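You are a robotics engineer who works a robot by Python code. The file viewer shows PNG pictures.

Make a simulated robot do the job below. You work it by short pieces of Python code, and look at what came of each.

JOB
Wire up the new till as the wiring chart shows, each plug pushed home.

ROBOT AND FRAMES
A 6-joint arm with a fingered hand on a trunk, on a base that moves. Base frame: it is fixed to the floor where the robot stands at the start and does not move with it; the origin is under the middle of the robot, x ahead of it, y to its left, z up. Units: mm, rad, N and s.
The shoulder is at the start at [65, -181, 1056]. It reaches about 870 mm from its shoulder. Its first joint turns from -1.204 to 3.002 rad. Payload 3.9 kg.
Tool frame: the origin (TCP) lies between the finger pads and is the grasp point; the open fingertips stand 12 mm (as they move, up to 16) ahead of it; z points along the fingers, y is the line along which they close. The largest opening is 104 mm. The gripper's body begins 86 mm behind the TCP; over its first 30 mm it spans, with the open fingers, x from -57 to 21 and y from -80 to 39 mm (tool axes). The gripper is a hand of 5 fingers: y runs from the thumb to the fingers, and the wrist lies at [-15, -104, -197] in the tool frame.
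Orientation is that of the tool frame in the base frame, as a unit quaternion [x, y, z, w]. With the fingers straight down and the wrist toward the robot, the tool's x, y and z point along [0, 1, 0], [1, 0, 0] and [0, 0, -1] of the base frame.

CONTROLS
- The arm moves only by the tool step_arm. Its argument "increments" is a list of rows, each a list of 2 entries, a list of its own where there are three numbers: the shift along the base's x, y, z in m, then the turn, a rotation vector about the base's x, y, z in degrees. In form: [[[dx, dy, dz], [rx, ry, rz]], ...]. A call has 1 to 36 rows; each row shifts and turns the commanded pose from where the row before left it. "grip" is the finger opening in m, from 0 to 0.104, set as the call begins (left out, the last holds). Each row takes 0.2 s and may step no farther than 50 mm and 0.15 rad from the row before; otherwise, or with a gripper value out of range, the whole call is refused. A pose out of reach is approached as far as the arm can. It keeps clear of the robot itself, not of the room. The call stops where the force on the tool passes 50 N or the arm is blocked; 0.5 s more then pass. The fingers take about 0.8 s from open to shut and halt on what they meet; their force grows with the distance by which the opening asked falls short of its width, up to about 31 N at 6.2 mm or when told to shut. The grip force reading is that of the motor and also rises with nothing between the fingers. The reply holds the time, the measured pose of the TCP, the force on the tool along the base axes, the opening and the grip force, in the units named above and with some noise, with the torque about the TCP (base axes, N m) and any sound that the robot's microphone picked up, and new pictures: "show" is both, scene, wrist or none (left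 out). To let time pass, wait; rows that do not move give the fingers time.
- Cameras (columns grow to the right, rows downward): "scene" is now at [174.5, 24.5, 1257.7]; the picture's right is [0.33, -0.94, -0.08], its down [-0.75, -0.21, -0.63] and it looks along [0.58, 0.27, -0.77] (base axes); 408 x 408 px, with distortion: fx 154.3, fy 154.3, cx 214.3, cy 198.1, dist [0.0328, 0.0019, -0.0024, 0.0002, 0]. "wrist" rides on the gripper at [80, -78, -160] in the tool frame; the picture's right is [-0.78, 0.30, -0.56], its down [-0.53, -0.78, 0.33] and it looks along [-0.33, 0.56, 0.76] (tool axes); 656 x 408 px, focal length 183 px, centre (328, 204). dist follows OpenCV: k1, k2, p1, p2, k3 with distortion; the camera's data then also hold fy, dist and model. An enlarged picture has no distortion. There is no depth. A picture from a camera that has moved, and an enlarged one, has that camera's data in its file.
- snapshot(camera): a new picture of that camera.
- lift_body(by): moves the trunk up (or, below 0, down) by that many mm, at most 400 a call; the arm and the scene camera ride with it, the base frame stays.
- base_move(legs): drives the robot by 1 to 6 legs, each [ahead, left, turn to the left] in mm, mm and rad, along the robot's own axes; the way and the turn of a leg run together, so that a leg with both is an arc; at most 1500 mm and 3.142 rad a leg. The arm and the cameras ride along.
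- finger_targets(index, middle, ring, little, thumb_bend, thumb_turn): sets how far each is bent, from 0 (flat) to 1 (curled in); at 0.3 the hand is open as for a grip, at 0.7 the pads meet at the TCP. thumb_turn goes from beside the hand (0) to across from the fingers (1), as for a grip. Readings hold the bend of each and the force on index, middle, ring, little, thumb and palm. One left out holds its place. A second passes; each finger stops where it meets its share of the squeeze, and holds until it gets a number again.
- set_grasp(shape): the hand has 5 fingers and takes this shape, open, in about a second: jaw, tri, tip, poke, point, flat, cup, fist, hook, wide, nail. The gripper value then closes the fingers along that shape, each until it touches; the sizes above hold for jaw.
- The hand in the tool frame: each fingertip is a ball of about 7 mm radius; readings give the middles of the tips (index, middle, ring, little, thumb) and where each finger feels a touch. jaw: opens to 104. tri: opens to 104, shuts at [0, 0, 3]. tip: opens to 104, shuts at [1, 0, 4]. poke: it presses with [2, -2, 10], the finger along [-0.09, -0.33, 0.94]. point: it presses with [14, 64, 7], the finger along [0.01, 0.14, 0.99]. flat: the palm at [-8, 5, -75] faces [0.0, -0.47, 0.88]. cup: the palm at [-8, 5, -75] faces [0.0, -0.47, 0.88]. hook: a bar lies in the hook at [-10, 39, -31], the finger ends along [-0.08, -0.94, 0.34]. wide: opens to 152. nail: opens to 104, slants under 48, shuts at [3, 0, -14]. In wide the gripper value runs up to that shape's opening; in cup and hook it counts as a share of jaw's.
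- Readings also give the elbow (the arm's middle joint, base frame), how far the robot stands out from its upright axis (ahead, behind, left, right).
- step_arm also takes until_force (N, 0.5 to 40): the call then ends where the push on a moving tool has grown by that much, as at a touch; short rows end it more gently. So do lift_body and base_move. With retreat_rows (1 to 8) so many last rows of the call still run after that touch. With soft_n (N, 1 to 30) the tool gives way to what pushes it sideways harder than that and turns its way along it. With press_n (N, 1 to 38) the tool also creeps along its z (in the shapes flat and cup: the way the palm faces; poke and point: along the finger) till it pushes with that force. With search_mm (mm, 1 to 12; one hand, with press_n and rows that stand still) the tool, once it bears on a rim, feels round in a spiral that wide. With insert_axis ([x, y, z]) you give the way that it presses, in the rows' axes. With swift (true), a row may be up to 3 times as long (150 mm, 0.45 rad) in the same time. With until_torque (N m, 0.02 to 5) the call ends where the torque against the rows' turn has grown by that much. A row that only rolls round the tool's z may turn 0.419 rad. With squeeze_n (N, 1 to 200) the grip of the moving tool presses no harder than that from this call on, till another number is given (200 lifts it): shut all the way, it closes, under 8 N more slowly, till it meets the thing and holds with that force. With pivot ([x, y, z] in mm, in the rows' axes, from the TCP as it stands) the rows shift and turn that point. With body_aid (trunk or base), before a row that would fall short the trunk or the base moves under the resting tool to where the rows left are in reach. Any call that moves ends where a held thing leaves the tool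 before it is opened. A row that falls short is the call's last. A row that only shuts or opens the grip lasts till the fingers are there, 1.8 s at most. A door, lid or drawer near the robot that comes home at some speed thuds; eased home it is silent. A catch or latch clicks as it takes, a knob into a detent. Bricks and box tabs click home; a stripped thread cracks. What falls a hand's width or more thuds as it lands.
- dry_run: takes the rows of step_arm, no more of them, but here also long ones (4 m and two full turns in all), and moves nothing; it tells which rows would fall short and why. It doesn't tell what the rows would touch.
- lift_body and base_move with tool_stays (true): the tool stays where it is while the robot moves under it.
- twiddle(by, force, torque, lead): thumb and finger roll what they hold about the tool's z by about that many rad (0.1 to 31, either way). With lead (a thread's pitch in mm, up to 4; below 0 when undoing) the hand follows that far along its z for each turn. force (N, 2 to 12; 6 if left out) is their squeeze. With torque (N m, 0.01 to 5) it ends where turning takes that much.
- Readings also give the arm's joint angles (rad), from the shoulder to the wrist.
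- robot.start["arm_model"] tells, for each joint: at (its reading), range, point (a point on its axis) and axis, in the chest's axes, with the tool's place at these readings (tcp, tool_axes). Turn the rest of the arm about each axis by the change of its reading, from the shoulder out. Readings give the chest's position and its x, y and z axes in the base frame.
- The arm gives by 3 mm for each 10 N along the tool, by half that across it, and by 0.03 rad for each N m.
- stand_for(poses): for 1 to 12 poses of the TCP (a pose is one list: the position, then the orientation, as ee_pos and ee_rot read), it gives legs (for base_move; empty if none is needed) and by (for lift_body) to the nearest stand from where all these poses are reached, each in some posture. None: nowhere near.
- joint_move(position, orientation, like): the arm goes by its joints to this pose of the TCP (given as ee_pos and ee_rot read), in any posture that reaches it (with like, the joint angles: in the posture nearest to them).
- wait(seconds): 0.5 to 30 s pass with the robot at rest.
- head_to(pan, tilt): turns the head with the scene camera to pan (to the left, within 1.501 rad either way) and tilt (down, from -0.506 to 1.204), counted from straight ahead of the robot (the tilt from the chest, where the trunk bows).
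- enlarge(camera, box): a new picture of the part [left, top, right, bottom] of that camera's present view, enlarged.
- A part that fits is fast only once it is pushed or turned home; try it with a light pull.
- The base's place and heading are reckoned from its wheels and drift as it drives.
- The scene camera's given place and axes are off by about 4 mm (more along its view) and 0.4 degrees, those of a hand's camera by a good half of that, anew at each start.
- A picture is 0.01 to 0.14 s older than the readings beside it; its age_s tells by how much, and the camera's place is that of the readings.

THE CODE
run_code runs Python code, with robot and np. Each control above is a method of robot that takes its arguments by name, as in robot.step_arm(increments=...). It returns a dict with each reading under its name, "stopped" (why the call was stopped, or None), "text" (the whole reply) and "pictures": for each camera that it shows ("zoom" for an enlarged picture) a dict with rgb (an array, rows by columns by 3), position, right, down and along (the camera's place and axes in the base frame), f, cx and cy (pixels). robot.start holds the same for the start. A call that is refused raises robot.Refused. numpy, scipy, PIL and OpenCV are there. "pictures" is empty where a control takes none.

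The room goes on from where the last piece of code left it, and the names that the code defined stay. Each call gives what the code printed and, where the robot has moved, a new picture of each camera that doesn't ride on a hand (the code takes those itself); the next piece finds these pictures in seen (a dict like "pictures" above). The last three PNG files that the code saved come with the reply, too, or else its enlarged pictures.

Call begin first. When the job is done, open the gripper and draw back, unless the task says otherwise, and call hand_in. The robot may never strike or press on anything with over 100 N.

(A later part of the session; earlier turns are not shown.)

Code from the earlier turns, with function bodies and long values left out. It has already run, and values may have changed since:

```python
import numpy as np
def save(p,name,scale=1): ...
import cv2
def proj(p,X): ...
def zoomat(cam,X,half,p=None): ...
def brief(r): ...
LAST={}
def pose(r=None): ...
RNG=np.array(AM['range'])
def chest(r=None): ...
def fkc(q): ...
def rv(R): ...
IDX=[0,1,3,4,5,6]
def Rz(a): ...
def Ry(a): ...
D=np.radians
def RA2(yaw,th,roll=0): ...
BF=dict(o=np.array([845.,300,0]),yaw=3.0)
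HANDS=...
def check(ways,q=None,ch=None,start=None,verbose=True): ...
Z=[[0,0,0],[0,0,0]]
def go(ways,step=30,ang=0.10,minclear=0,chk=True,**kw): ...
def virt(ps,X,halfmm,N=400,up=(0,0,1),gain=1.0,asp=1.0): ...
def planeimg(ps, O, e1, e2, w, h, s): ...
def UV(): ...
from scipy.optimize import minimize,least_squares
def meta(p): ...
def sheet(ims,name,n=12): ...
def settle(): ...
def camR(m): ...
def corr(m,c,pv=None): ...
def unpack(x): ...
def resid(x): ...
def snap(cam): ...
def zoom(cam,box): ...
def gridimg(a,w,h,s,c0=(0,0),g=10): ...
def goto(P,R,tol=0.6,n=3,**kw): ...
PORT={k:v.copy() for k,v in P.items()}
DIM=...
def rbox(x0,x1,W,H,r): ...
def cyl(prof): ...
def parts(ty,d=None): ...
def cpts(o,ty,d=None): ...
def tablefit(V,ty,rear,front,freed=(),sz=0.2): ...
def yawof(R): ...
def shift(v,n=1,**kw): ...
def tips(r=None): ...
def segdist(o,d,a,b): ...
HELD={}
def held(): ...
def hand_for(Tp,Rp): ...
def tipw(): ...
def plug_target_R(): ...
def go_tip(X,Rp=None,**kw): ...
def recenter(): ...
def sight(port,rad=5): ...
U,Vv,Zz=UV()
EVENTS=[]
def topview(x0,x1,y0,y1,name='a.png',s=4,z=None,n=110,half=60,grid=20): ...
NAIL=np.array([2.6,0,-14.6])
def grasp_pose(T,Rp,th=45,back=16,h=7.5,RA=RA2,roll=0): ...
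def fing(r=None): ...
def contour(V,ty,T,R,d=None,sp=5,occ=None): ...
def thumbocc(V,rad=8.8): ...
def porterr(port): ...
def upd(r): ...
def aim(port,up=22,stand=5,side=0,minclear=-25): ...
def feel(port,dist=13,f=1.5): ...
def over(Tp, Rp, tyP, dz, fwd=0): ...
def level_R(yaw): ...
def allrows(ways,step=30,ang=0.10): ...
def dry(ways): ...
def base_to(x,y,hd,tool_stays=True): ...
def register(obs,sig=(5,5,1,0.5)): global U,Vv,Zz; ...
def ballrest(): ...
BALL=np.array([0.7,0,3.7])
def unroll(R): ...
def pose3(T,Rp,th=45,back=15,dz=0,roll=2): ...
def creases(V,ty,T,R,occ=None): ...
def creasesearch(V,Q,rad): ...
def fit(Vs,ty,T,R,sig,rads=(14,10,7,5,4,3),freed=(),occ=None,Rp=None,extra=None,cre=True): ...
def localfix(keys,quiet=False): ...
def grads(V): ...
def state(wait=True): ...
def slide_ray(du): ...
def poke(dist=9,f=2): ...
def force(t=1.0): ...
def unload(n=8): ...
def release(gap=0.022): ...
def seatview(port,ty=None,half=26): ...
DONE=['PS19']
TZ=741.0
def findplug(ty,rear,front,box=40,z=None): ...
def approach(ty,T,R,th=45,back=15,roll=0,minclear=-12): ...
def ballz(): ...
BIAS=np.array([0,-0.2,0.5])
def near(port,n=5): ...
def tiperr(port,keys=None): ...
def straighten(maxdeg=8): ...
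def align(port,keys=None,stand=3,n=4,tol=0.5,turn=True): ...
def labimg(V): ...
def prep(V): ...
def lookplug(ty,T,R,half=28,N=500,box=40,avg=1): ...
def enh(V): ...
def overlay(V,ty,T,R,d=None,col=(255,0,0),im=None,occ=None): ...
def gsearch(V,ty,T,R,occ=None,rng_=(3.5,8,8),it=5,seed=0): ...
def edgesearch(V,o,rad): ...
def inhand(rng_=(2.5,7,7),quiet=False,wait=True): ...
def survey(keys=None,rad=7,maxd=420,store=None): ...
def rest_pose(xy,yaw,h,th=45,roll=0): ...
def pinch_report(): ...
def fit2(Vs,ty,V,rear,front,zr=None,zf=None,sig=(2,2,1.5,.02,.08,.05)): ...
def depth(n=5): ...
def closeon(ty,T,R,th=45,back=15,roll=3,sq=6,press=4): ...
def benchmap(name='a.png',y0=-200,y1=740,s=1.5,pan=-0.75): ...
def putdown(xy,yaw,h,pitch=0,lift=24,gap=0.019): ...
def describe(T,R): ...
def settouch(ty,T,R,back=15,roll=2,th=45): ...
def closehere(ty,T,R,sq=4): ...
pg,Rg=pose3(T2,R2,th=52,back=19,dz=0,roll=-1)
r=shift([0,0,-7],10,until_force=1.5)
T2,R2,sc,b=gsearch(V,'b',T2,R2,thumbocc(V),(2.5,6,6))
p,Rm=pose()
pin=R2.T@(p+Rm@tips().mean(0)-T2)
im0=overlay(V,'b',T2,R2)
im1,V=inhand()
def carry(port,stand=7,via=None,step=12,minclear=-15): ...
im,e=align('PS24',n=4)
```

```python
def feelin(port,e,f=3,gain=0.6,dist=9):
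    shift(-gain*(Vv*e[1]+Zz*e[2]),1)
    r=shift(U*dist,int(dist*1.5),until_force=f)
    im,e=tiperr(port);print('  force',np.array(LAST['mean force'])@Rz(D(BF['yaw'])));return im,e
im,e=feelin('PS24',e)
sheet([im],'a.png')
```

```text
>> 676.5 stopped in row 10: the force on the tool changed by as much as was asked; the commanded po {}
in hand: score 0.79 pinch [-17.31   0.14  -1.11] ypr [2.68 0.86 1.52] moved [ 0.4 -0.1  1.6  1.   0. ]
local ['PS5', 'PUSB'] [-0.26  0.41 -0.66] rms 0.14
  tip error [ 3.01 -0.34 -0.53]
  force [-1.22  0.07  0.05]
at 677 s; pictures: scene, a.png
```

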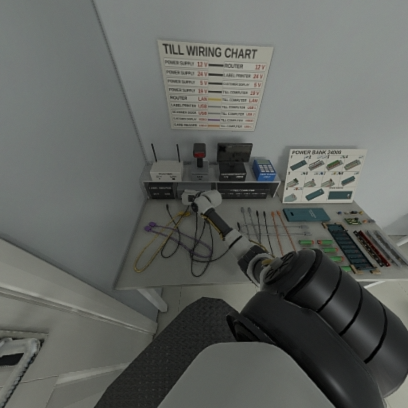

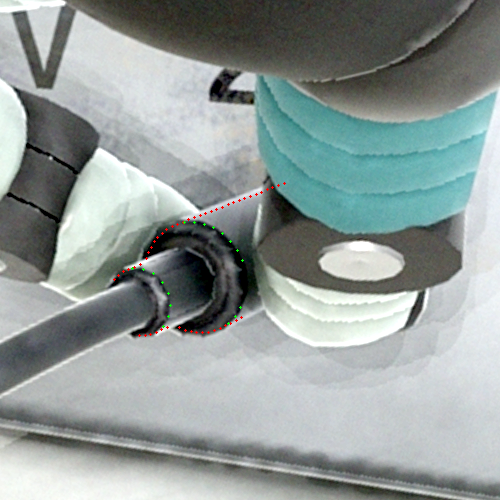

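```python
def pushhome(port,f=17,dist=18,sq=60):
    n0=len(EVENTS)
    upd(robot.step_arm(increments=[Z]*2,grip=0.0,squeeze_n=sq));fing()
    r=shift(U*dist,int(dist*1.0),until_force=f);print('F',r['wrist_force']);fing()
    im,e=tiperr(port);print('  force',np.array(LAST['mean force'])@Rz(D(BF['yaw'])))
    return any('snap' in str(ev) or 'click' in str(ev) for ev in EVENTS[n0:]),im,e
ok,im,e=pushhome('PS24');print(ok)
sheet([im],'a.png')
```

```text
t 677.6 gap 5.1 gf 13.9 ff [13.7, 0.1, 0.0, 0.0, 13.6, 0.0] tips [[1.3, 8.0, 4.2], [0.7, -11.5, 2.8]] touch [1.2, 4.1, 4.0] [0.1, -7.2, 3.0]
  >> 682.0 stopped in row 18: the force on the tool changed by as much as was asked; the commanded po {'heard': 'snap'}
F [-6.1, -1.8, 1.0]
t 682.0 gap 3.9 gf 31.2 ff [29.2, 0.0, 0.1, 0.0, 31.5, 0.1] tips [[1.3, 8.0, 4.2], [1.6, -10.1, 1.7]] touch [1.0, 4.2, 3.6] [1.3, -5.8, 3.0]
in hand: score 0.78 pinch [-16.44  -0.31  -0.97] ypr [-0.28 -0.91  1.73] moved [-1.6  0.9 -2.1 -2.6  0. ]
local ['PS5', 'PUSB'] [-0.52  0.44  0.41] rms 0.40
  tip error [ 9.66 -0.39 -0.36]
  force [-6.03 -2.02  0.04]
True
at 682 s; pictures: scene, a.png
```

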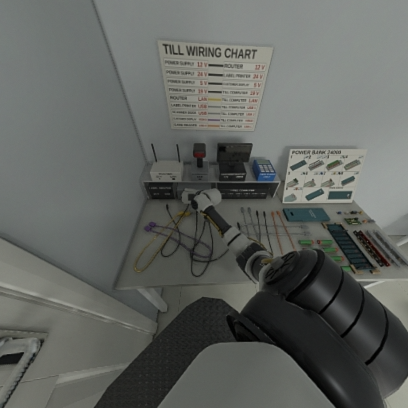

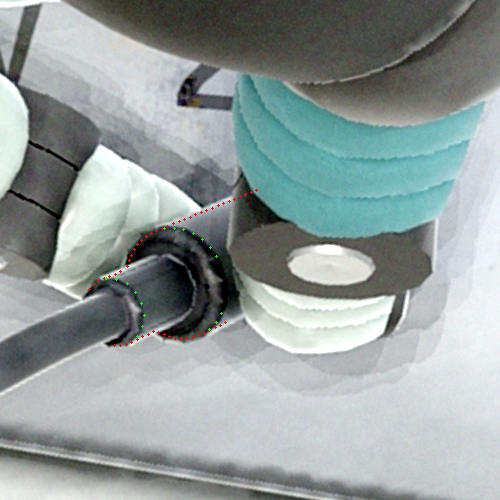

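```python
unload();release();DONE.append('PS24');state()
V1s,R=seatview('PS24');ims=[overlay(prep(V1s),'b',PORT['PS24'],R)]
LABEL={}
def handhide(w,X):
    u,v=proj(w,X);return (u>292 and v>150) or not(12<u<644 and 12<v<396) or (X-w['position'])@w['along']<30
def labpatch(z,X,w=32,h=13,s=5): return cv2.cvtColor(planeimg(z,X,-Vv,Zz,w,h,s),cv2.COLOR_RGB2GRAY)
def grablabels(keys=None):
    w=snap('wrist');ks=[k for k in (keys or PORT) if np.linalg.norm(PORT[k]-w['position'])<380 and not any(handhide(w,PORT[k]+Zz*a+Vv*b) for a in (8,24) for b in(-18,18))]
    ob=[];survey(keys=[k for k in ks if k not in DONE] or ['PS5'],store=ob,rad=4)
    if len(ob)<2: print('too few');return
    s=least_squares(lambda x:np.r_[np.concatenate([(proj(m,PORT[k]+x)-uv) for k,m,uv in ob]),x/[1.0,2,2]],np.zeros(3),loss='soft_l1');print([o[0] for o in ob],s.x,np.abs(s.fun[:-3]).max())
    for k in ks:
        X=PORT[k]+s.x+Zz*16;d=X-w['position'];q=(d@U)/np.linalg.norm(d)**2
        if k in LABEL and LABEL[k][1]>q: continue
        LABEL[k]=(labpatch(zoomat('wrist',X,34,w),X),q)
for P,R in (([770,540,900],RA2(3,42)),([760,680,900],RA2(25,42)),([760,600,1020],RA2(10,42)),([760,420,1020],RA2(10,42)),([770,380,900],RA2(10,42))):
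    P=np.array(P,float);P[1]=min(P[1],650)
    if 'every row' in dry([(P,R)]):
        go((P,R));settle();grablabels()
L=[np.repeat(cv2.putText(np.vstack([LABEL[k][0],np.zeros((14,160),np.uint8)]),k,(0,76),0,.4,255)[...,None],3,-1) for k in LABEL]
sheet(L,'b.png',6);sheet(ims,'a.png')
```

```text
unloaded [ 0.77 -0.64  0.09]
['PUSB', 'PS12', 'PS5'] [ 0.03  0.37 -0.23] 0.3201502581001705
['P24', 'PUSB'] [-0.75 -0.24 -0.99] 0.3259585785884269
['R12', 'RLAN'] [-0.01  0.46 -1.16] 0.26494139412210416
too few
['PS5', 'T19'] [ 0.17  0.53 -0.11] 0.19437786765774945
at 699 s; pictures: scene, b.png, a.png
```

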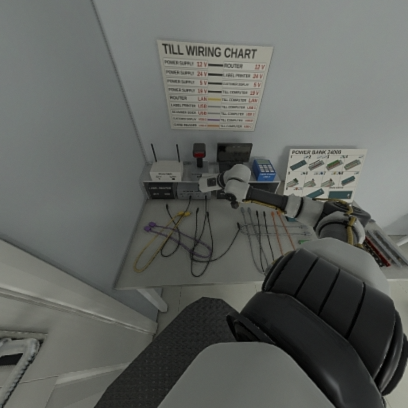

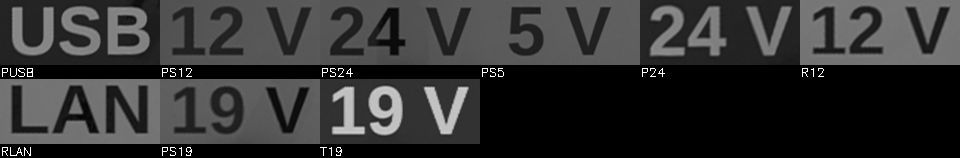

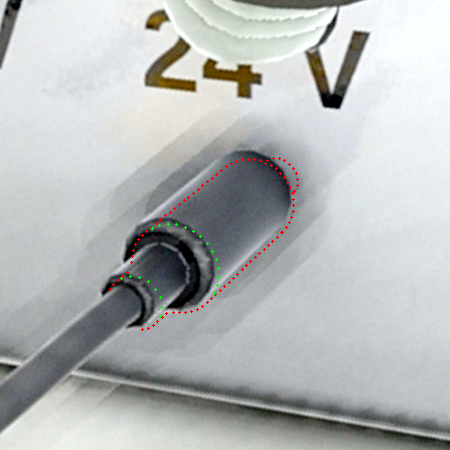

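```python
def matchlabel(k,w):
    X=PORT[k]+Zz*16;z=zoomat('wrist',X,34,w);g=labpatch(z,X,40,21);M=cv2.matchTemplate(g,LABEL[k][0],cv2.TM_CCOEFF_NORMED);j,i=np.unravel_index(M.argmax(),M.shape)
    if M.max()<0.75 or not(0<i<M.shape[1]-1 and 0<j<M.shape[0]-1): return None
    di=0.5*(M[j,i-1]-M[j,i+1])/(M[j,i-1]-2*M[j,i]+M[j,i+1]);dj=0.5*(M[j-1,i]-M[j+1,i])/(M[j-1,i]-2*M[j,i]+M[j+1,i])
    Xd=X-Vv*(i+di-20)/5-Zz*(j+dj-20)/5;return (k+'*',X,meta(z),proj(z,Xd))
def landmarks(keys,n=4,rad=4):
    w=snap('wrist');ob=[]
    for k in keys:
        if len(ob)>=n:break
        o=[]
        if k not in DONE: survey(keys=[k],store=o,rad=rad)
        if o: ob.append((k,PORT[k],o[0][1],o[0][2]));continue
        u,v=proj(w,PORT[k]+Zz*16)
        if k in LABEL and 15<u<640 and 15<v<392 and not(u>372+max(0,abs(v-250)-40)*0.5 and v>165) and (PORT[k]-w['position'])@w['along']>30:
            m=matchlabel(k,w)
            if m:ob.append(m)
    return ob
def near(port,n=7):
    ks=[k for k in PORT if k!=port];ks.sort(key=lambda k:np.linalg.norm((PORT[k]-PORT[port])*[1,1,1.5]));return ks[:n]
def localfix(keys,quiet=False):
    ob=landmarks(keys)
    if not ob: print('no landmarks seen');return np.zeros(3)
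    def res(x): return np.r_[np.concatenate([(proj(m,X+x)-uv)/1.0 for k,X,m,uv in ob]),x/[1.0,2,2]]
    s=least_squares(res,np.zeros(3),loss='soft_l1')
    if not quiet:print('  local',[o[0] for o in ob],s.x@Rz(D(BF['yaw'])),'rms %.2f'%np.sqrt(np.mean(s.fun[:-3]**2)))
    return s.x
go(([760,600,860],RA2(3,17)));state()
ps=topview(600,850,400,700,s=3,n=130,half=70)
```

```text
at 702 s; pictures: scene, a.png
```

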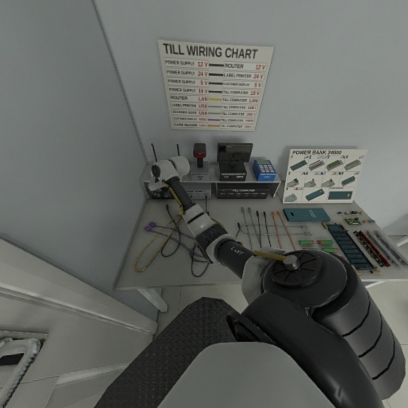

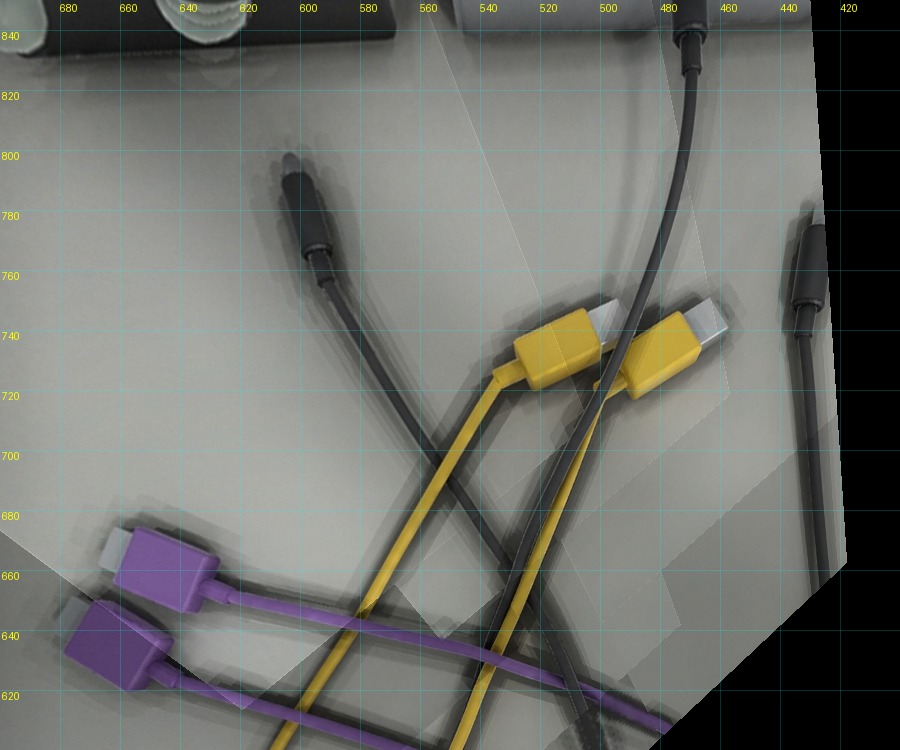

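```python
Ty,Ry_,ia=findplug('l',(727,527),(739,503))
pg,Rg=grasp_pose(Ty,Ry_,45,17);print(dry([(pg+[0,0,40],Rg),(pg,Rg)]));check([(pg+[0,0,40],Rg),(pg,Rg)])
sheet([ia],'a.png')
```

```text
plug [738.69 502.43 747.51] yaw -64.8 [ 0.89 -0.07  0.18 -0.   -0.   -0.02]
every row is in reach
fingertips at the last pose, as now bent (base frame): [[755.0, 525.0, 749.0], [722.0, 542.0, 792.0], [722.0, 536.0, 810.0], [722.0, 532.0, 822.0], [721.0, 509.0, 750.0]]
check: clear (15.3, 'hand8', 'table') margin 0.26 q6 1.15 q [ 0.53 -0.13  0.    0.98 -1.08 -1.15  0.39]
at 702 s; pictures: scene, a.png
```

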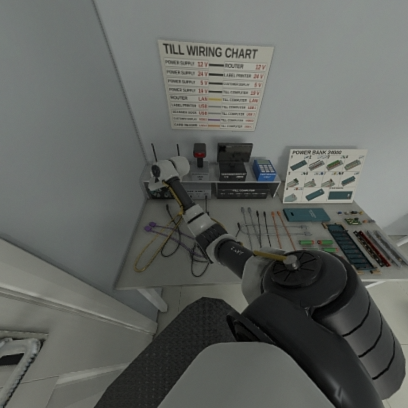

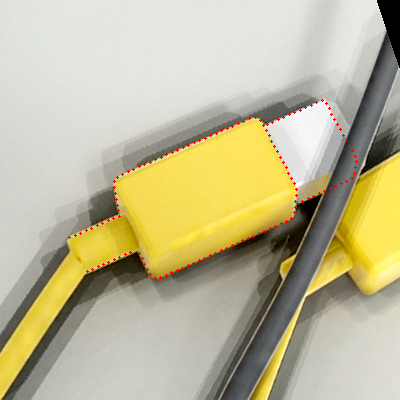

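```python
upd(robot.step_arm(increments=[Z],grip=0.023))
T,R,im0=approach('l',Ty,Ry_,roll=0,back=17)
closeon('l',T,R,back=17,roll=0,sq=12,press=2)
shift(-R[:,0]*14+Zz*7,4,hold=1);fing();depth(2)
im1,V=inhand(rng_=(3,7,7))
T,R=putdown((735,628),12,9.0,lift=26,gap=0.024)
shift([0,0,20],2)
go(([775,650,850],RA2(3,17)));state()
X=np.array([760,615,749.]);Vb=prep(virt(zoomat('wrist',X,70),X,60,600,up=(1,0,0)))
sheet([im0,im1,enh(Vb)],'a.png')
```

```text
every row is in reach
refit [ 0.37  1.79 -1.42 -0.01  0.02  0.  ] tips [[0.9, 19.2, 3.8], [0.4, -18.8, 2.4]]
  >> 709.9 stopped in row 5: the force on the tool changed by as much as was asked; the commanded pos {}
t 712.6 gap 10.9 gf 11.6 ff [11.9, 0.0, 0.0, 0.1, 12.0, 0.0] tips [[0.8, 10.8, 4.1], [1.1, -13.2, 3.7]] touch [0.9, 7.9, 4.0] [0.1, -8.0, 2.8]
ball z [5.8, 5.9]
t 713.7 gap 10.8 gf 12.3 ff [11.6, 0.0, 0.0, 0.0, 11.6, 0.0] tips [[0.8, 10.8, 4.1], [1.1, -13.2, 3.7]] touch [1.3, 7.7, 4.1] [0.1, -8.6, 2.6]
touch [[1.3, 7.4, 4.0], [0.4, -8.1, 3.3]] depth [0.13 0.94] mean 0.54 gf 11.8
in hand: score 0.78 pinch [-14.55  -0.38   0.38] ypr [-63.86   0.48  -3.3 ] moved [-0.5 -0.2 -0.5  0.7 -1.6]
t 719.2 gap 9.0 gf 11.6 ff [11.0, 0.0, 0.0, 0.0, 11.0, 0.0] tips [[2.6, 11.3, 5.2], [2.5, -11.9, 2.7]] touch [3.5, 8.1, 4.0] [2.2, -7.1, 2.2]
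at 724 s; pictures: scene, a.png
```

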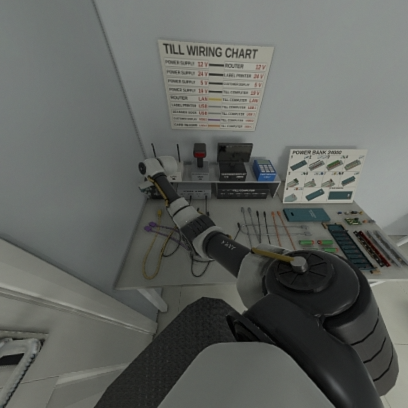

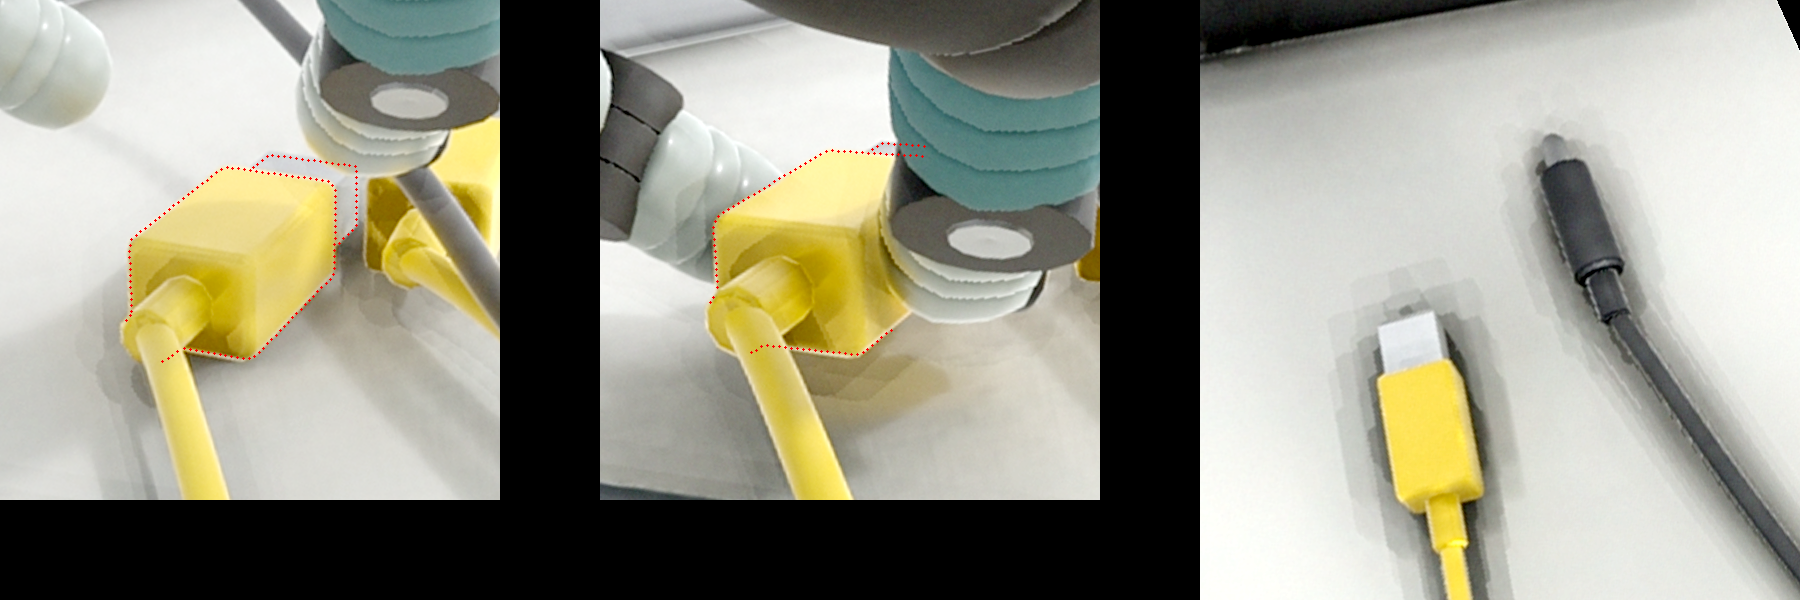

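```python
Tr,Rr=fit2([Vb],'b',Vb,(400,270),(363,168),sig=(2,2,.3,.01,.015,.05))
Ty,Ry_=fit2([Vb],'l',Vb,(230,495),(213,368),sig=(2,2,.3,.01,.015,.05))
def ramp(ty,T,R,S,yaw,dist=21,back=15,h=13,pitch=10,sq=6,gap=None):
    W=DIM[ty]['W'];gap=gap or (W+8)/1000
    upd(robot.step_arm(increments=[Z],grip=gap))
    xy=np.asarray(S[:2])+dist*np.array([np.cos(D(yaw)),np.sin(D(yaw))])
    pr,Rr_=rest_pose(xy,yaw,h,th=45-pitch);print(dry([(pr,Rr_)]).split('\n')[0])
    T,R,im0=approach(ty,T,R,roll=3,back=back)
    closeon(ty,T,R,back=back,sq=sq)
    T,R=putdown(xy,yaw,h,pitch=pitch,gap=gap+0.001)
    shift([0,0,14],3,hold=1);state();T=T-Zz*3
    Va=lookplug(ty,T,R,half=30,box=42);Va['pol']=ty=='b';T1,R1,sc,b=gsearch(Va,ty,T,R,thumbocc(Va),(6,12,12));T1,R1,sc,b=gsearch(Va,ty,T1,R1,thumbocc(Va),(1.5,4,4));Va['pol']=False
    print('score',sc);describe(T1,R1)
    return T1,R1,Va,[im0,overlay(Va,ty,T1,R1)]
T,R,Va,ims=ramp('b',Tr,Rr,Ty,40)
sheet(ims,'a.png')
```

```text
plug [789.45 602.1  746.08] ypr [15.86  0.07  0.  ] axis height front/mid/rear [5.1, 5.1, 5.1]
plug [745.54 631.63 747.7 ] ypr [11.07 -0.88 -0.4 ] axis height front/mid/rear [6.7, 6.5, 6.3]
every row is in reach
every row is in reach
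refit [ 0.22 -1.14  1.3  -0.   -0.01 -0.  ] tips [[0.1, 16.0, 3.8], [0.1, -16.4, 2.6]]
  >> 731.5 stopped in row 9: the force on the tool changed by as much as was asked; the commanded pos {}
t 733.7 gap 3.4 gf 6.0 ff [10.5, 0.0, 0.0, 0.1, 6.4, 0.0] tips [[0.7, 7.6, 4.8], [-0.8, -12.7, 3.1]] touch [2.7, 5.7, 8.2] [0.8, -7.3, 3.7]
ball z [6.8, 8.0]
t 735.9 gap 3.5 gf 2.7 ff [4.2, 0.0, 0.0, 0.0, 4.1, 0.0] tips [[0.7, 7.6, 4.8], [-1.6, -13.0, 3.3]] touch [1.1, 2.6, 5.9] [0.9, -7.3, 3.6]
score 0.10461404687242798
plug [772.93 652.01 745.41] ypr [43.77  8.44  0.58] axis height front/mid/rear [4.4, 6.6, 8.2]
at 739 s; pictures: scene, a.png
```

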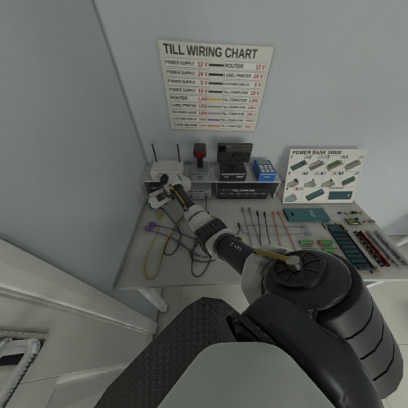

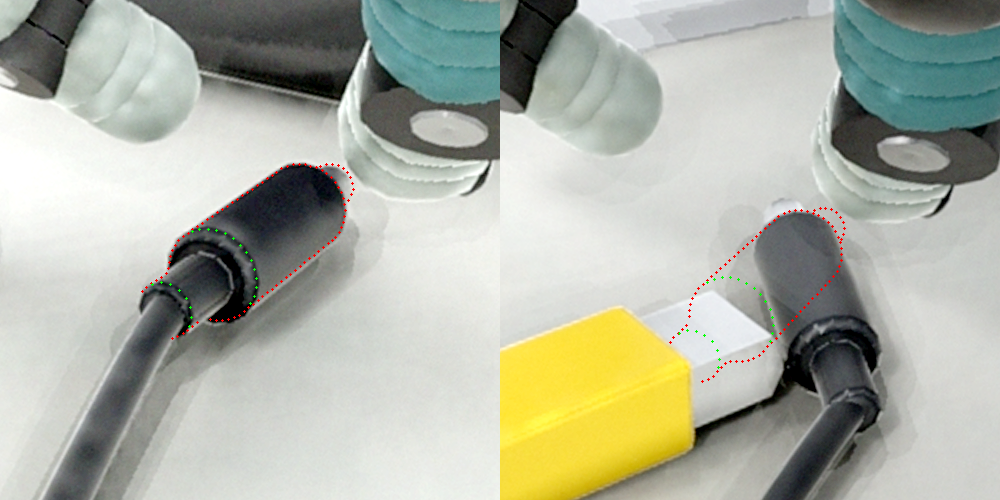

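```python
go(([775,660,850],RA2(10,17)));state()
X=np.array([750,635,749.]);Vb=prep(virt(zoomat('wrist',X,60),X,50,600,up=(1,0,0)))
sheet([enh(Vb)],'a.png')
for yaw in (60,70,80):
    pr,Rr_=rest_pose((755,640),yaw,8);print(yaw,dry([(pr,Rr_)]).split('\n')[0]);check([(pr,Rr_)])
```

```text
60 every row is in reach
check: clear (13.4, 'wristback', 'upper') margin 0.40 q6 1.27 q [ 1.    0.26  0.    0.46  1.14 -1.3  -2.61]
70 would fall short: row 3 (row 3: the arm is stretched; short by 20.0 mm and 0.209 rad; the last pose is in reach with the trunk moved by -150.0 mm; with body_aid the robot looks for a place from which the rows are in reach)
IK fail at [758.44 641.66 768.58] [ 1.05  0.25  0.    0.48  1.07 -1.33 -2.39] None
80 would fall short: row 3, 4 (row 3: the arm is stretched; short by 12.0 mm and 0.14 rad; the last pose is in reach with the trunk moved by -150.0 mm; with body_aid the robot looks for a place from which the rows are in reach)
IK fail at [763.42 645.78 787.4 ] [ 1.07  0.24  0.    0.52  1.02 -1.34 -2.2 ] None
at 742 s; pictures: scene, a.png
```

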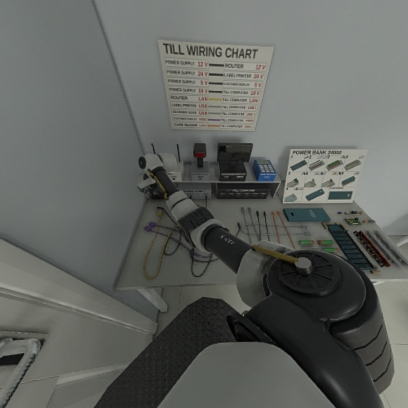

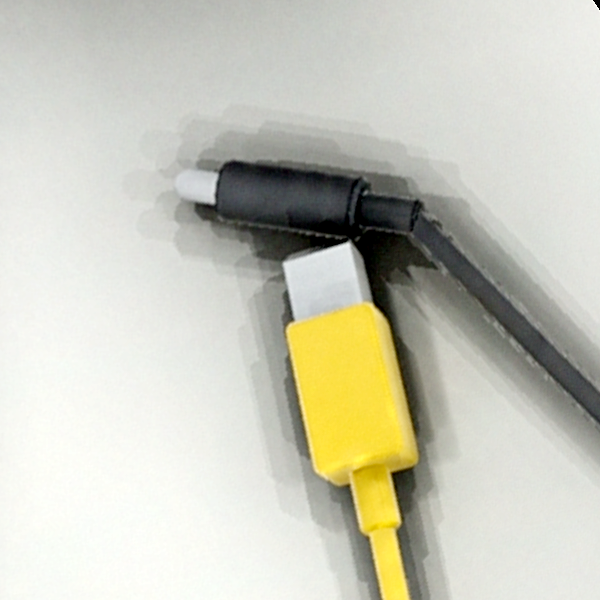

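```python
Tr,Rr=fit2([Vb],'b',Vb,(355,205),(218,188),sig=(2,2,.3,.01,.015,.05))
Ty,Ry_=fit2([Vb],'l',Vb,(362,465),(333,313),sig=(2,2,.3,.01,.015,.05))
upd(robot.step_arm(increments=[Z],grip=0.02))
c=Tr-Rr[:,0]*11.5;pg,Rg=rest_pose(c[:2],56,7.5,roll=2)
go([(pg+[0,0,45],Rg),(pg+[0,0,15],Rg)],minclear=-12);settle();state()
V=lookplug('b',Tr,Rr);Tr,Rr,_,x=fit(V,'b',Tr,Rr,[2,2,.5,.01,.01,.05],occ=thumbocc(V),cre=False);describe(Tr,Rr);im0=overlay(V,'b',Tr,Rr)
c=Tr-Rr[:,0]*11.5;Rf=Rz(D(56));closeon('b',c+Rf[:,0]*11.5,Rf,back=11.5,roll=2)
shift([0,0,5],2,hold=1);im1,V=inhand(rng_=(4,8,14));fing()
sheet([im0,im1],'a.png')
```

```text
plug [772.66 649.67 746.11] ypr [74.71 -0.02  0.01] axis height front/mid/rear [5.1, 5.1, 5.1]
plug [746.12 628.99 748.09] ypr [11.16 -1.46 -0.48] axis height front/mid/rear [7.1, 6.7, 6.4]
plug [771.16 648.45 746.19] ypr [75.14  0.16  0.01] axis height front/mid/rear [5.2, 5.2, 5.3]
  >> 749.7 stopped in row 8: the force on the tool changed by as much as was asked; the commanded pos {}
t 752.4 gap 4.3 gf 6.0 ff [7.4, 0.0, 0.0, 0.0, 6.1, 0.0] tips [[0.0, 10.5, 4.6], [-0.7, -10.8, 2.5]] touch [1.8, 7.2, 7.6] [2.5, -6.1, 3.8]
ball z [6.8, 8.1]
in hand: score 0.70 pinch [-14.28   0.28   3.69] ypr [62.5  -0.68 -0.04] moved [ 2.9  2.3 -0.5  7.   0. ]
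t 754.3 gap 3.5 gf 3.5 ff [2.6, 0.0, 0.1, 0.0, 2.7, 0.1] tips [[0.6, 9.4, 4.3], [0.9, -11.5, 3.0]] touch [1.8, 3.9, 5.7] [1.6, -5.8, 5.3]
at 754 s; pictures: scene, a.png
```

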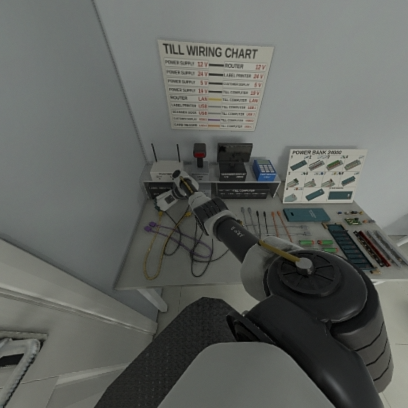

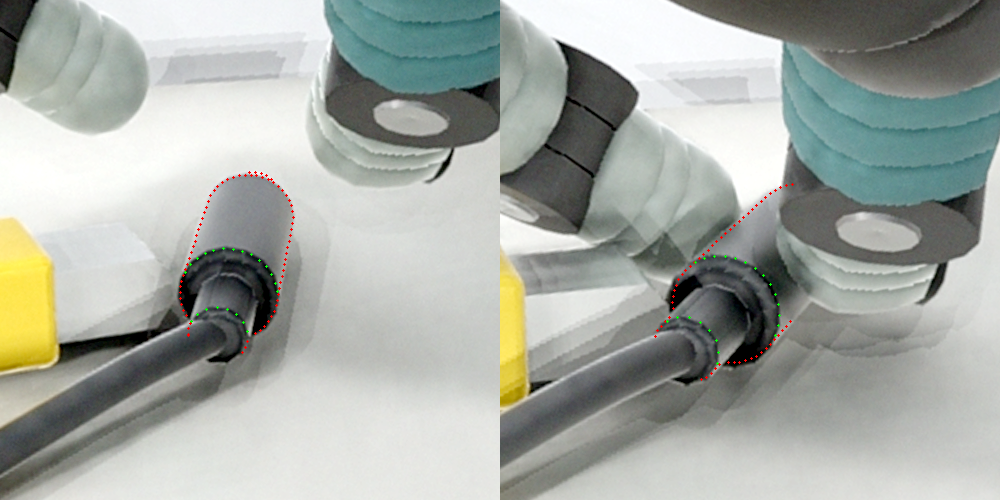

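```python
def onramp(Ty,Ry_,yaw,pitch=21,ahead=7,left=1.5,top=10.3,over=4,lift=12):
    Rp=level_R(yaw);Rp=Rz(D(yaw))@Ry(D(pitch))@Rz(-D(yaw))@Rp;H=DIM[HELD['ty']]['H']
    rear=Ty+Ry_[:,0]*ahead+Ry_[:,1]*left;rear[2]=TZ+top+H/2+over*np.sin(D(pitch))+0.5
    Tp=rear+Rp[:,0]*DIM[HELD['ty']]['L'];pn,Rn=hand_for(Tp,Rp);p0,R0=pose()
    go([(np.r_[p0[:2],max(p0[2],pn[2]+lift)],R0),(pn+[0,0,lift],Rn),(pn+[0,0,3],Rn)],step=14,ang=0.12,minclear=-15);fing()
    shift([0,0,-5],5,until_force=1.5);state()
    im,V=inhand(wait=False,rng_=(3,10,10));describe(*held());return im
im0=onramp(Ty,Ry_,16)
T,R=held()
upd(robot.step_arm(increments=[Z]*2,grip=0.012));fing();state()
V=lookplug('b',T,R,half=24,box=34);V['pol']=True;T2,R2,sc,b=gsearch(V,'b',T,R,thumbocc(V),(5,12,14));print(sc,b);describe(T2,R2)
p,Rm=pose();print('pinch',R2.T@(p+Rm@tips().mean(0)-T2),ballz())
sheet([im0,overlay(V,'b',T2,R2)],'a.png')
```

```text
>> 756.9 stopped in row 11: the held thing left the tool; the commanded pose is now the measured on {}
STOPPED stopped in row 11: the held thing left the tool; the commanded pose is now the measured one
t 756.9 gap 0.0 gf 3.6 ff [0.0, 0.0, 0.0, 0.0, 0.0, 0.0] tips [[2.5, 5.3, 4.0], [0.3, -5.3, 3.8]] touch None None
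in hand: score 0.12 pinch [-21.94   1.13   4.69] ypr [25.05 18.21  1.  ] moved [ 2.4 -0.6  1.6  2.6  0. ]
plug [783.28 642.96 754.44] ypr [25.05 18.21  1.  ] axis height front/mid/rear [13.4, 18.1, 21.5]
t 762.2 gap 13.1 gf 0.0 ff [0.0, 0.0, 0.0, 0.1, 0.0, 0.0] tips [[1.3, 13.3, 3.9], [0.6, -13.8, 3.1]] touch None None
0.02820068044548607 [ 2.13  3.66 -2.34 -8.88  0.  ]
plug [784.65 636.29 752.56] ypr [15.78 15.81 -1.71] axis height front/mid/rear [11.6, 15.6, 18.6]
pinch [-22.88   4.67   7.  ] [23.5, 25.2]
at 763 s; pictures: scene, a.png
```

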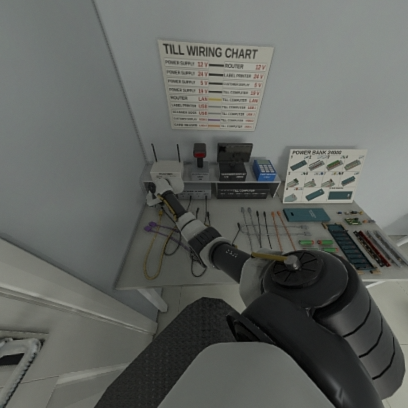

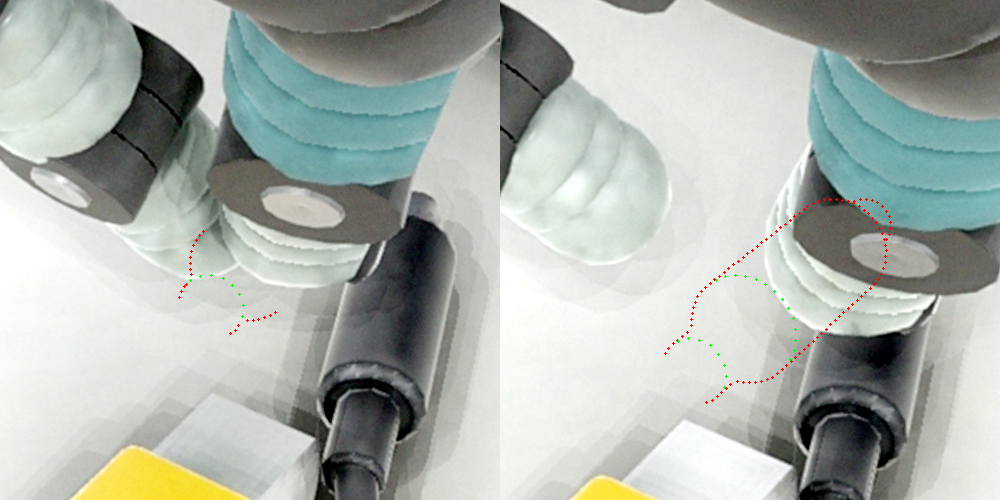

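```python
shift([0,0,15],2)
upd(robot.set_grasp(shape='nail'));upd(robot.step_arm(increments=[Z],grip=0.021))
go(([775,650,850],RA2(10,17)));state()
X=np.array([760,625,749.]);Vb=prep(virt(zoomat('wrist',X,60),X,50,600,up=(1,0,0)))
sheet([enh(Vb)],'a.png')
HANDS_TIP=list(HANDS)
for th in (15,25,35):
    R=RA2(45,th);pr=np.array([770,635,TZ+8.4])-R@NAIL;print(th,dry([(pr,R)]).split('\n')[0]);check([(pr,R)])
```

```text
15 would fall short: row 2 (row 2: the arm is stretched; short by 55.0 mm and 0.297 rad; the last pose is in reach with the trunk moved by -200.0 mm; with body_aid the robot looks for a place from which the rows are in reach)
IK fail at [774.35 642.33 786.33] [ 1.05  0.17  0.    0.65  0.7  -1.29 -1.54] None
25 would fall short: row 2 (row 2: the arm is stretched; short by 37.0 mm and 0.192 rad; the last pose is in reach with the trunk moved by -150.0 mm; with body_aid the robot looks for a place from which the rows are in reach)
IK fail at [775.51 642.5  770.47] [ 1.01  0.18  0.    0.68  0.76 -1.26 -1.7 ] None
35 would fall short: row 2 (row 2: the arm is stretched; short by 13.0 mm and 0.07 rad; the last pose is in reach with the trunk moved by -100.0 mm; with body_aid the robot looks for a place from which the rows are in reach)
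IK fail at [777.43 642.43 738.93] [ 0.98  0.21  0.    0.59  0.92 -1.17 -2.08] None
at 768 s; pictures: scene, a.png
```

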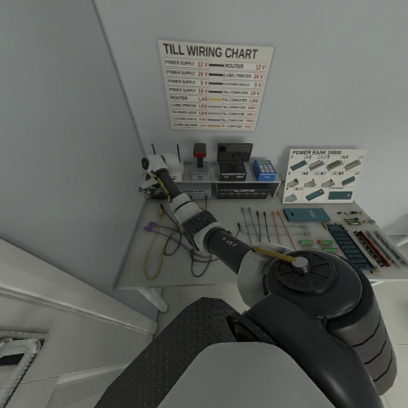

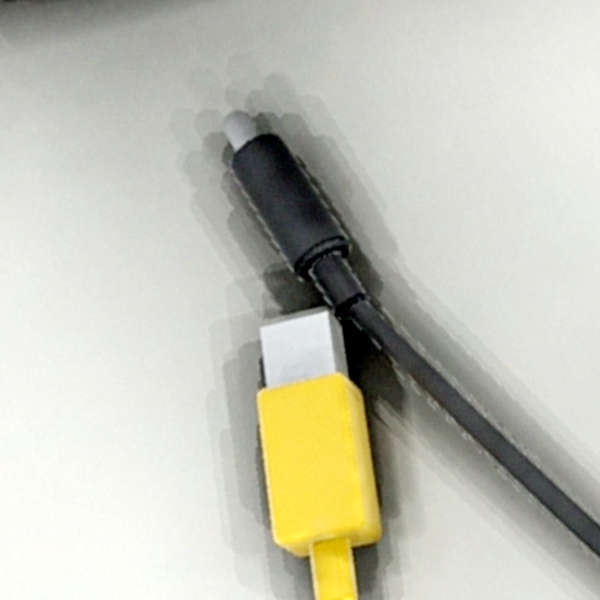

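```python
Tr,Rr=fit2([Vb],'b',Vb,(322,255),(256,147),sig=(2,2,.3,.01,.015,.05))
Ty,Ry_=fit2([Vb],'l',Vb,(325,540),(305,383),sig=(2,2,.3,.01,.015,.05))
r=upd(robot.lift_body(by=-45,tool_stays=True));print(r['trunk travel left (down, up)'],r['elbow'],r['chest position']);state()
def ballc(): return NAIL if LAST['shape']=='nail' else BALL
def rest_pose(xy,yaw,h,th=45,roll=0):
    R=RA2(yaw,th,roll);return np.array([xy[0],xy[1],TZ+h])-R@ballc(),R
def nailpick(ty,T,R,th=15,back=14,sq=8,press=3):
    if LAST['shape']!='nail':upd(robot.set_grasp(shape='nail'))
    upd(robot.step_arm(increments=[Z],grip=(DIM[ty]['W']+10)/1000))
    T,R,im0=approach(ty,T,R,th=th,roll=0,back=back)
    closeon(ty,T,R,th=th,back=back,roll=0,sq=sq,press=press)
    shift([0,0,10],2,hold=1);fing();im1,V=inhand(rng_=(4,8,8));return [im0,im1]
for th in (15,25):
    pr,R=rest_pose((Tr-Rr[:,0]*14)[:2],yawof(Rr),8.4,th);print(th,dry([(pr,R)]).split('\n')[0]);check([(pr,R)])
```

```text
plug [789.98 634.23 746.06] ypr [29.79  0.1  -0.02] axis height front/mid/rear [5.1, 5.1, 5.1]
plug [744.59 623.72 748.02] ypr [ 6.78 -1.34 -0.51] axis height front/mid/rear [7.0, 6.7, 6.4]
[-256.0, 201.0] [483.4, 394.9, 954.1] [112.0, 353.2, 1151.8]
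15 every row is in reach
IK fail at [783.28 630.4  735.97] [ 1.02  0.19  0.    0.81  0.72 -1.38 -1.49] None
25 every row is in reach
check: clear (6.0, 'hand8', 'table') margin 0.56 q6 1.28 q [ 0.91  0.21  0.    0.9   0.78 -1.28 -1.67]
at 770 s; pictures: scene
```

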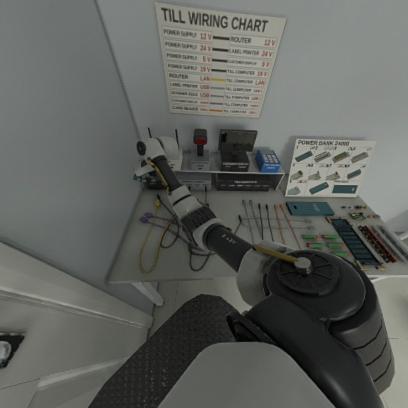

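```python
def ik(p,R,q0,ch=None,it=60):
    c,C=ch or chest();pt=C.T@(np.asarray(p)-c);Rt=C.T@R;q=np.array(q0,float)
    for k in range(it):
        pp,RR,pts,axs=fkc(q);e=np.r_[pt-pp,200*rv(Rt@RR.T)]
        if np.linalg.norm(e)<0.3: return q
        J=np.r_[np.cross(axs[IDX],pp-pts[IDX]).T,200*axs[IDX].T]
        dq=np.linalg.solve(J.T@J+4*np.eye(6),J.T@e);m=np.abs(dq).max()
        if m>0.25:dq*=0.25/m
        q[IDX]+=dq;q=np.clip(q,RNG[:,0],RNG[:,1])
    return None
pr,R=rest_pose((Tr-Rr[:,0]*14)[:2],yawof(Rr),8.4,20);c=check([(pr+[0,0,40],R),(pr,R)])
ims=nailpick('b',Tr,Rr,th=20)
sheet(ims,'a.png')
```

```text
check: clear (5.3, 'wrist', 'upper') margin 0.55 q6 1.31 q [ 1.01  0.21  0.    0.73  0.77 -1.31 -1.68]
every row is in reach
refit [-0.29  0.38  0.68 -0.   -0.    0.  ] tips [[3.1, 16.9, -13.9], [2.0, -17.7, -15.7]]
  >> 775.9 stopped in row 8: the force on the tool changed by as much as was asked; the commanded pos {}
t 778.1 gap 8.9 gf 8.2 ff [6.7, 0.0, 0.1, 0.0, 4.9, 0.0] tips [[3.9, 8.9, -14.8], [2.8, -11.9, -16.0]] touch [2.8, 5.8, -10.0] [1.6, -7.2, -13.5]
ball z [5.1, 6.5]
t 779.1 gap 7.1 gf 3.5 ff [2.2, 0.1, 0.0, 0.0, 2.3, 0.1] tips [[3.4, 8.8, -13.5], [2.1, -12.9, -14.7]] touch [1.9, 3.1, -11.1] [2.6, -7.3, -14.1]
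in hand: score 0.77 pinch [-11.16   0.27   0.85] ypr [32.39 -3.25  0.  ] moved [ 0.9  2.8 -3.4  2.1  0. ]
at 780 s; pictures: scene, a.png
```

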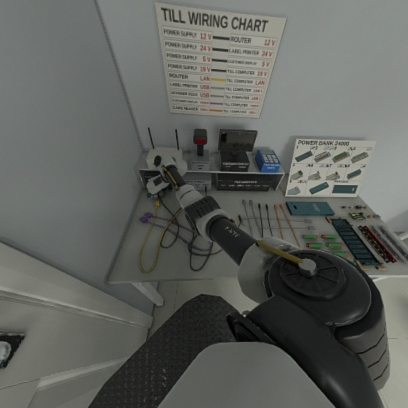

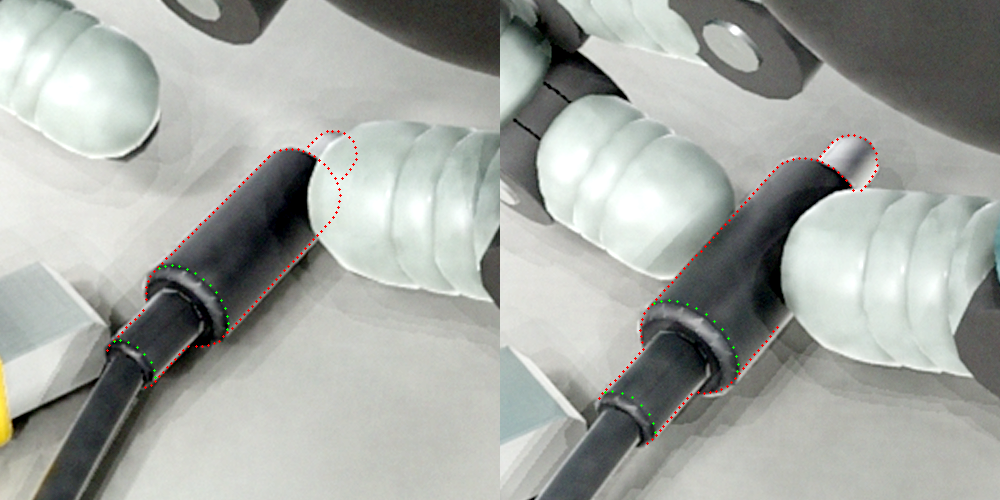

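```python
def laydown(xy,yaw,back=None,lift=18,step=14):
    ty=HELD['ty'];Rp=level_R(yaw);back=back or -HELD['pinch'][0]
    Tp=np.array([xy[0],xy[1],TZ+DIM[ty]['H']/2])+Rp[:,0]*back;pn,Rn=hand_for(Tp,Rp);p0,R0=pose()
    go([(np.r_[p0[:2],max(p0[2],pn[2]+lift)],R0),(pn+[0,0,lift],Rn),(pn+[0,0,4],Rn)],step=step,ang=0.12,minclear=-15);fing()
    shift([0,0,-7],6,until_force=1.5)
    upd(robot.step_arm(increments=[Z]*2,grip=(DIM[ty]['W']+10)/1000));shift([0,0,16],2,hold=1);state()
    return Tp,Rp
T,R=laydown((752,582),18)
V=lookplug('b',T,R);T,R,_,x=fit(V,'b',T,R,[4,4,.3,.01,.01,.2],occ=thumbocc(V),cre=False,rads=(25,18,12,8,5,3));describe(T,R);im=overlay(V,'b',T,R)
for th in (0,5,10):
    pr,Rh=rest_pose((T-R[:,0]*20)[:2],yawof(R),7,th);print(th,dry([(pr,Rh)]).split('\n')[0]);check([(pr+[0,0,40],Rh),(pr,Rh)])
sheet([im],'a.png')
```

```text
t 781.4 gap 6.2 gf 3.4 ff [2.9, 0.0, 0.0, 0.0, 2.9, 0.0] tips [[3.4, 8.8, -13.5], [2.1, -12.9, -14.7]] touch [3.2, 2.3, -12.9] [2.7, -6.9, -12.6]
  >> 783.0 stopped in row 6: the force on the tool changed by as much as was asked; the commanded pos {}
plug [759.31 588.67 746.17] ypr [34.36 -0.01 -0.02] axis height front/mid/rear [5.2, 5.2, 5.2]
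0 every row is in reach
IK fail at [744.94 578.85 733.4 ] [ 1.15  0.24  0.    0.53  0.77 -1.62 -1.61] None
5 every row is in reach
check: clear (-9.5, 'wristback', 'upper') margin 0.32 q6 1.47 q [ 1.01  0.25  0.    0.72  0.8  -1.58 -1.61]
10 every row is in reach
check: clear (4.5, 'wristback', 'upper') margin 0.35 q6 1.46 q [ 0.91  0.26  0.    0.92  0.83 -1.57 -1.59]
at 786 s; pictures: scene, a.png
```

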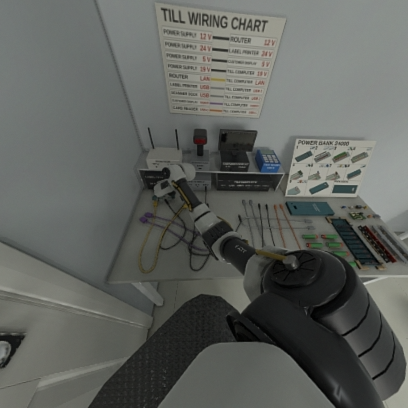

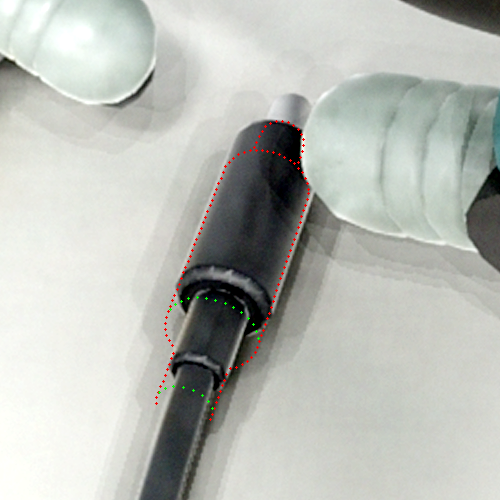

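```python
import time
state();brief(LAST);print(LAST['robot x, y, heading'],LAST['joint angles'],LAST['shape'],tips(),BALL,NAIL,BIAS)
describe(T,R)
save(snap('wrist'),'w.png',1.5)
benchmap('b.png')
V=lookplug('b',T,R,half=36,box=50)
sheet([overlay(V,'b',T,R)],'a.png')
```

```text
t 786.4 pos [756.85, 587.46, 751.82] rot [-0.1339, 0.9801, 0.0186, 0.1456] F [-0.3, 0.3, 0.8] T [-0.01, 0.03, -0.02] gap 20.6 gf 0.0 ff [0.0, 0.0, 0.0, 0.0, 0.0, 0.0] stop None
[110.4, 352.1, 0.749] [0.71, 0.244, 0.0, 1.295, 0.695, -1.396, -1.222] nail [[  3.   17.3 -13.3]
 [  2.5 -18.6 -14.4]] [0.7 0.  3.7] [  2.6   0.  -14.6] [ 0.  -0.2  0.5]
plug [759.31 588.67 746.17] ypr [34.36 -0.01 -0.02] axis height front/mid/rear [5.2, 5.2, 5.2]
at 787 s; pictures: scene, w.png, b.png, a.png
```

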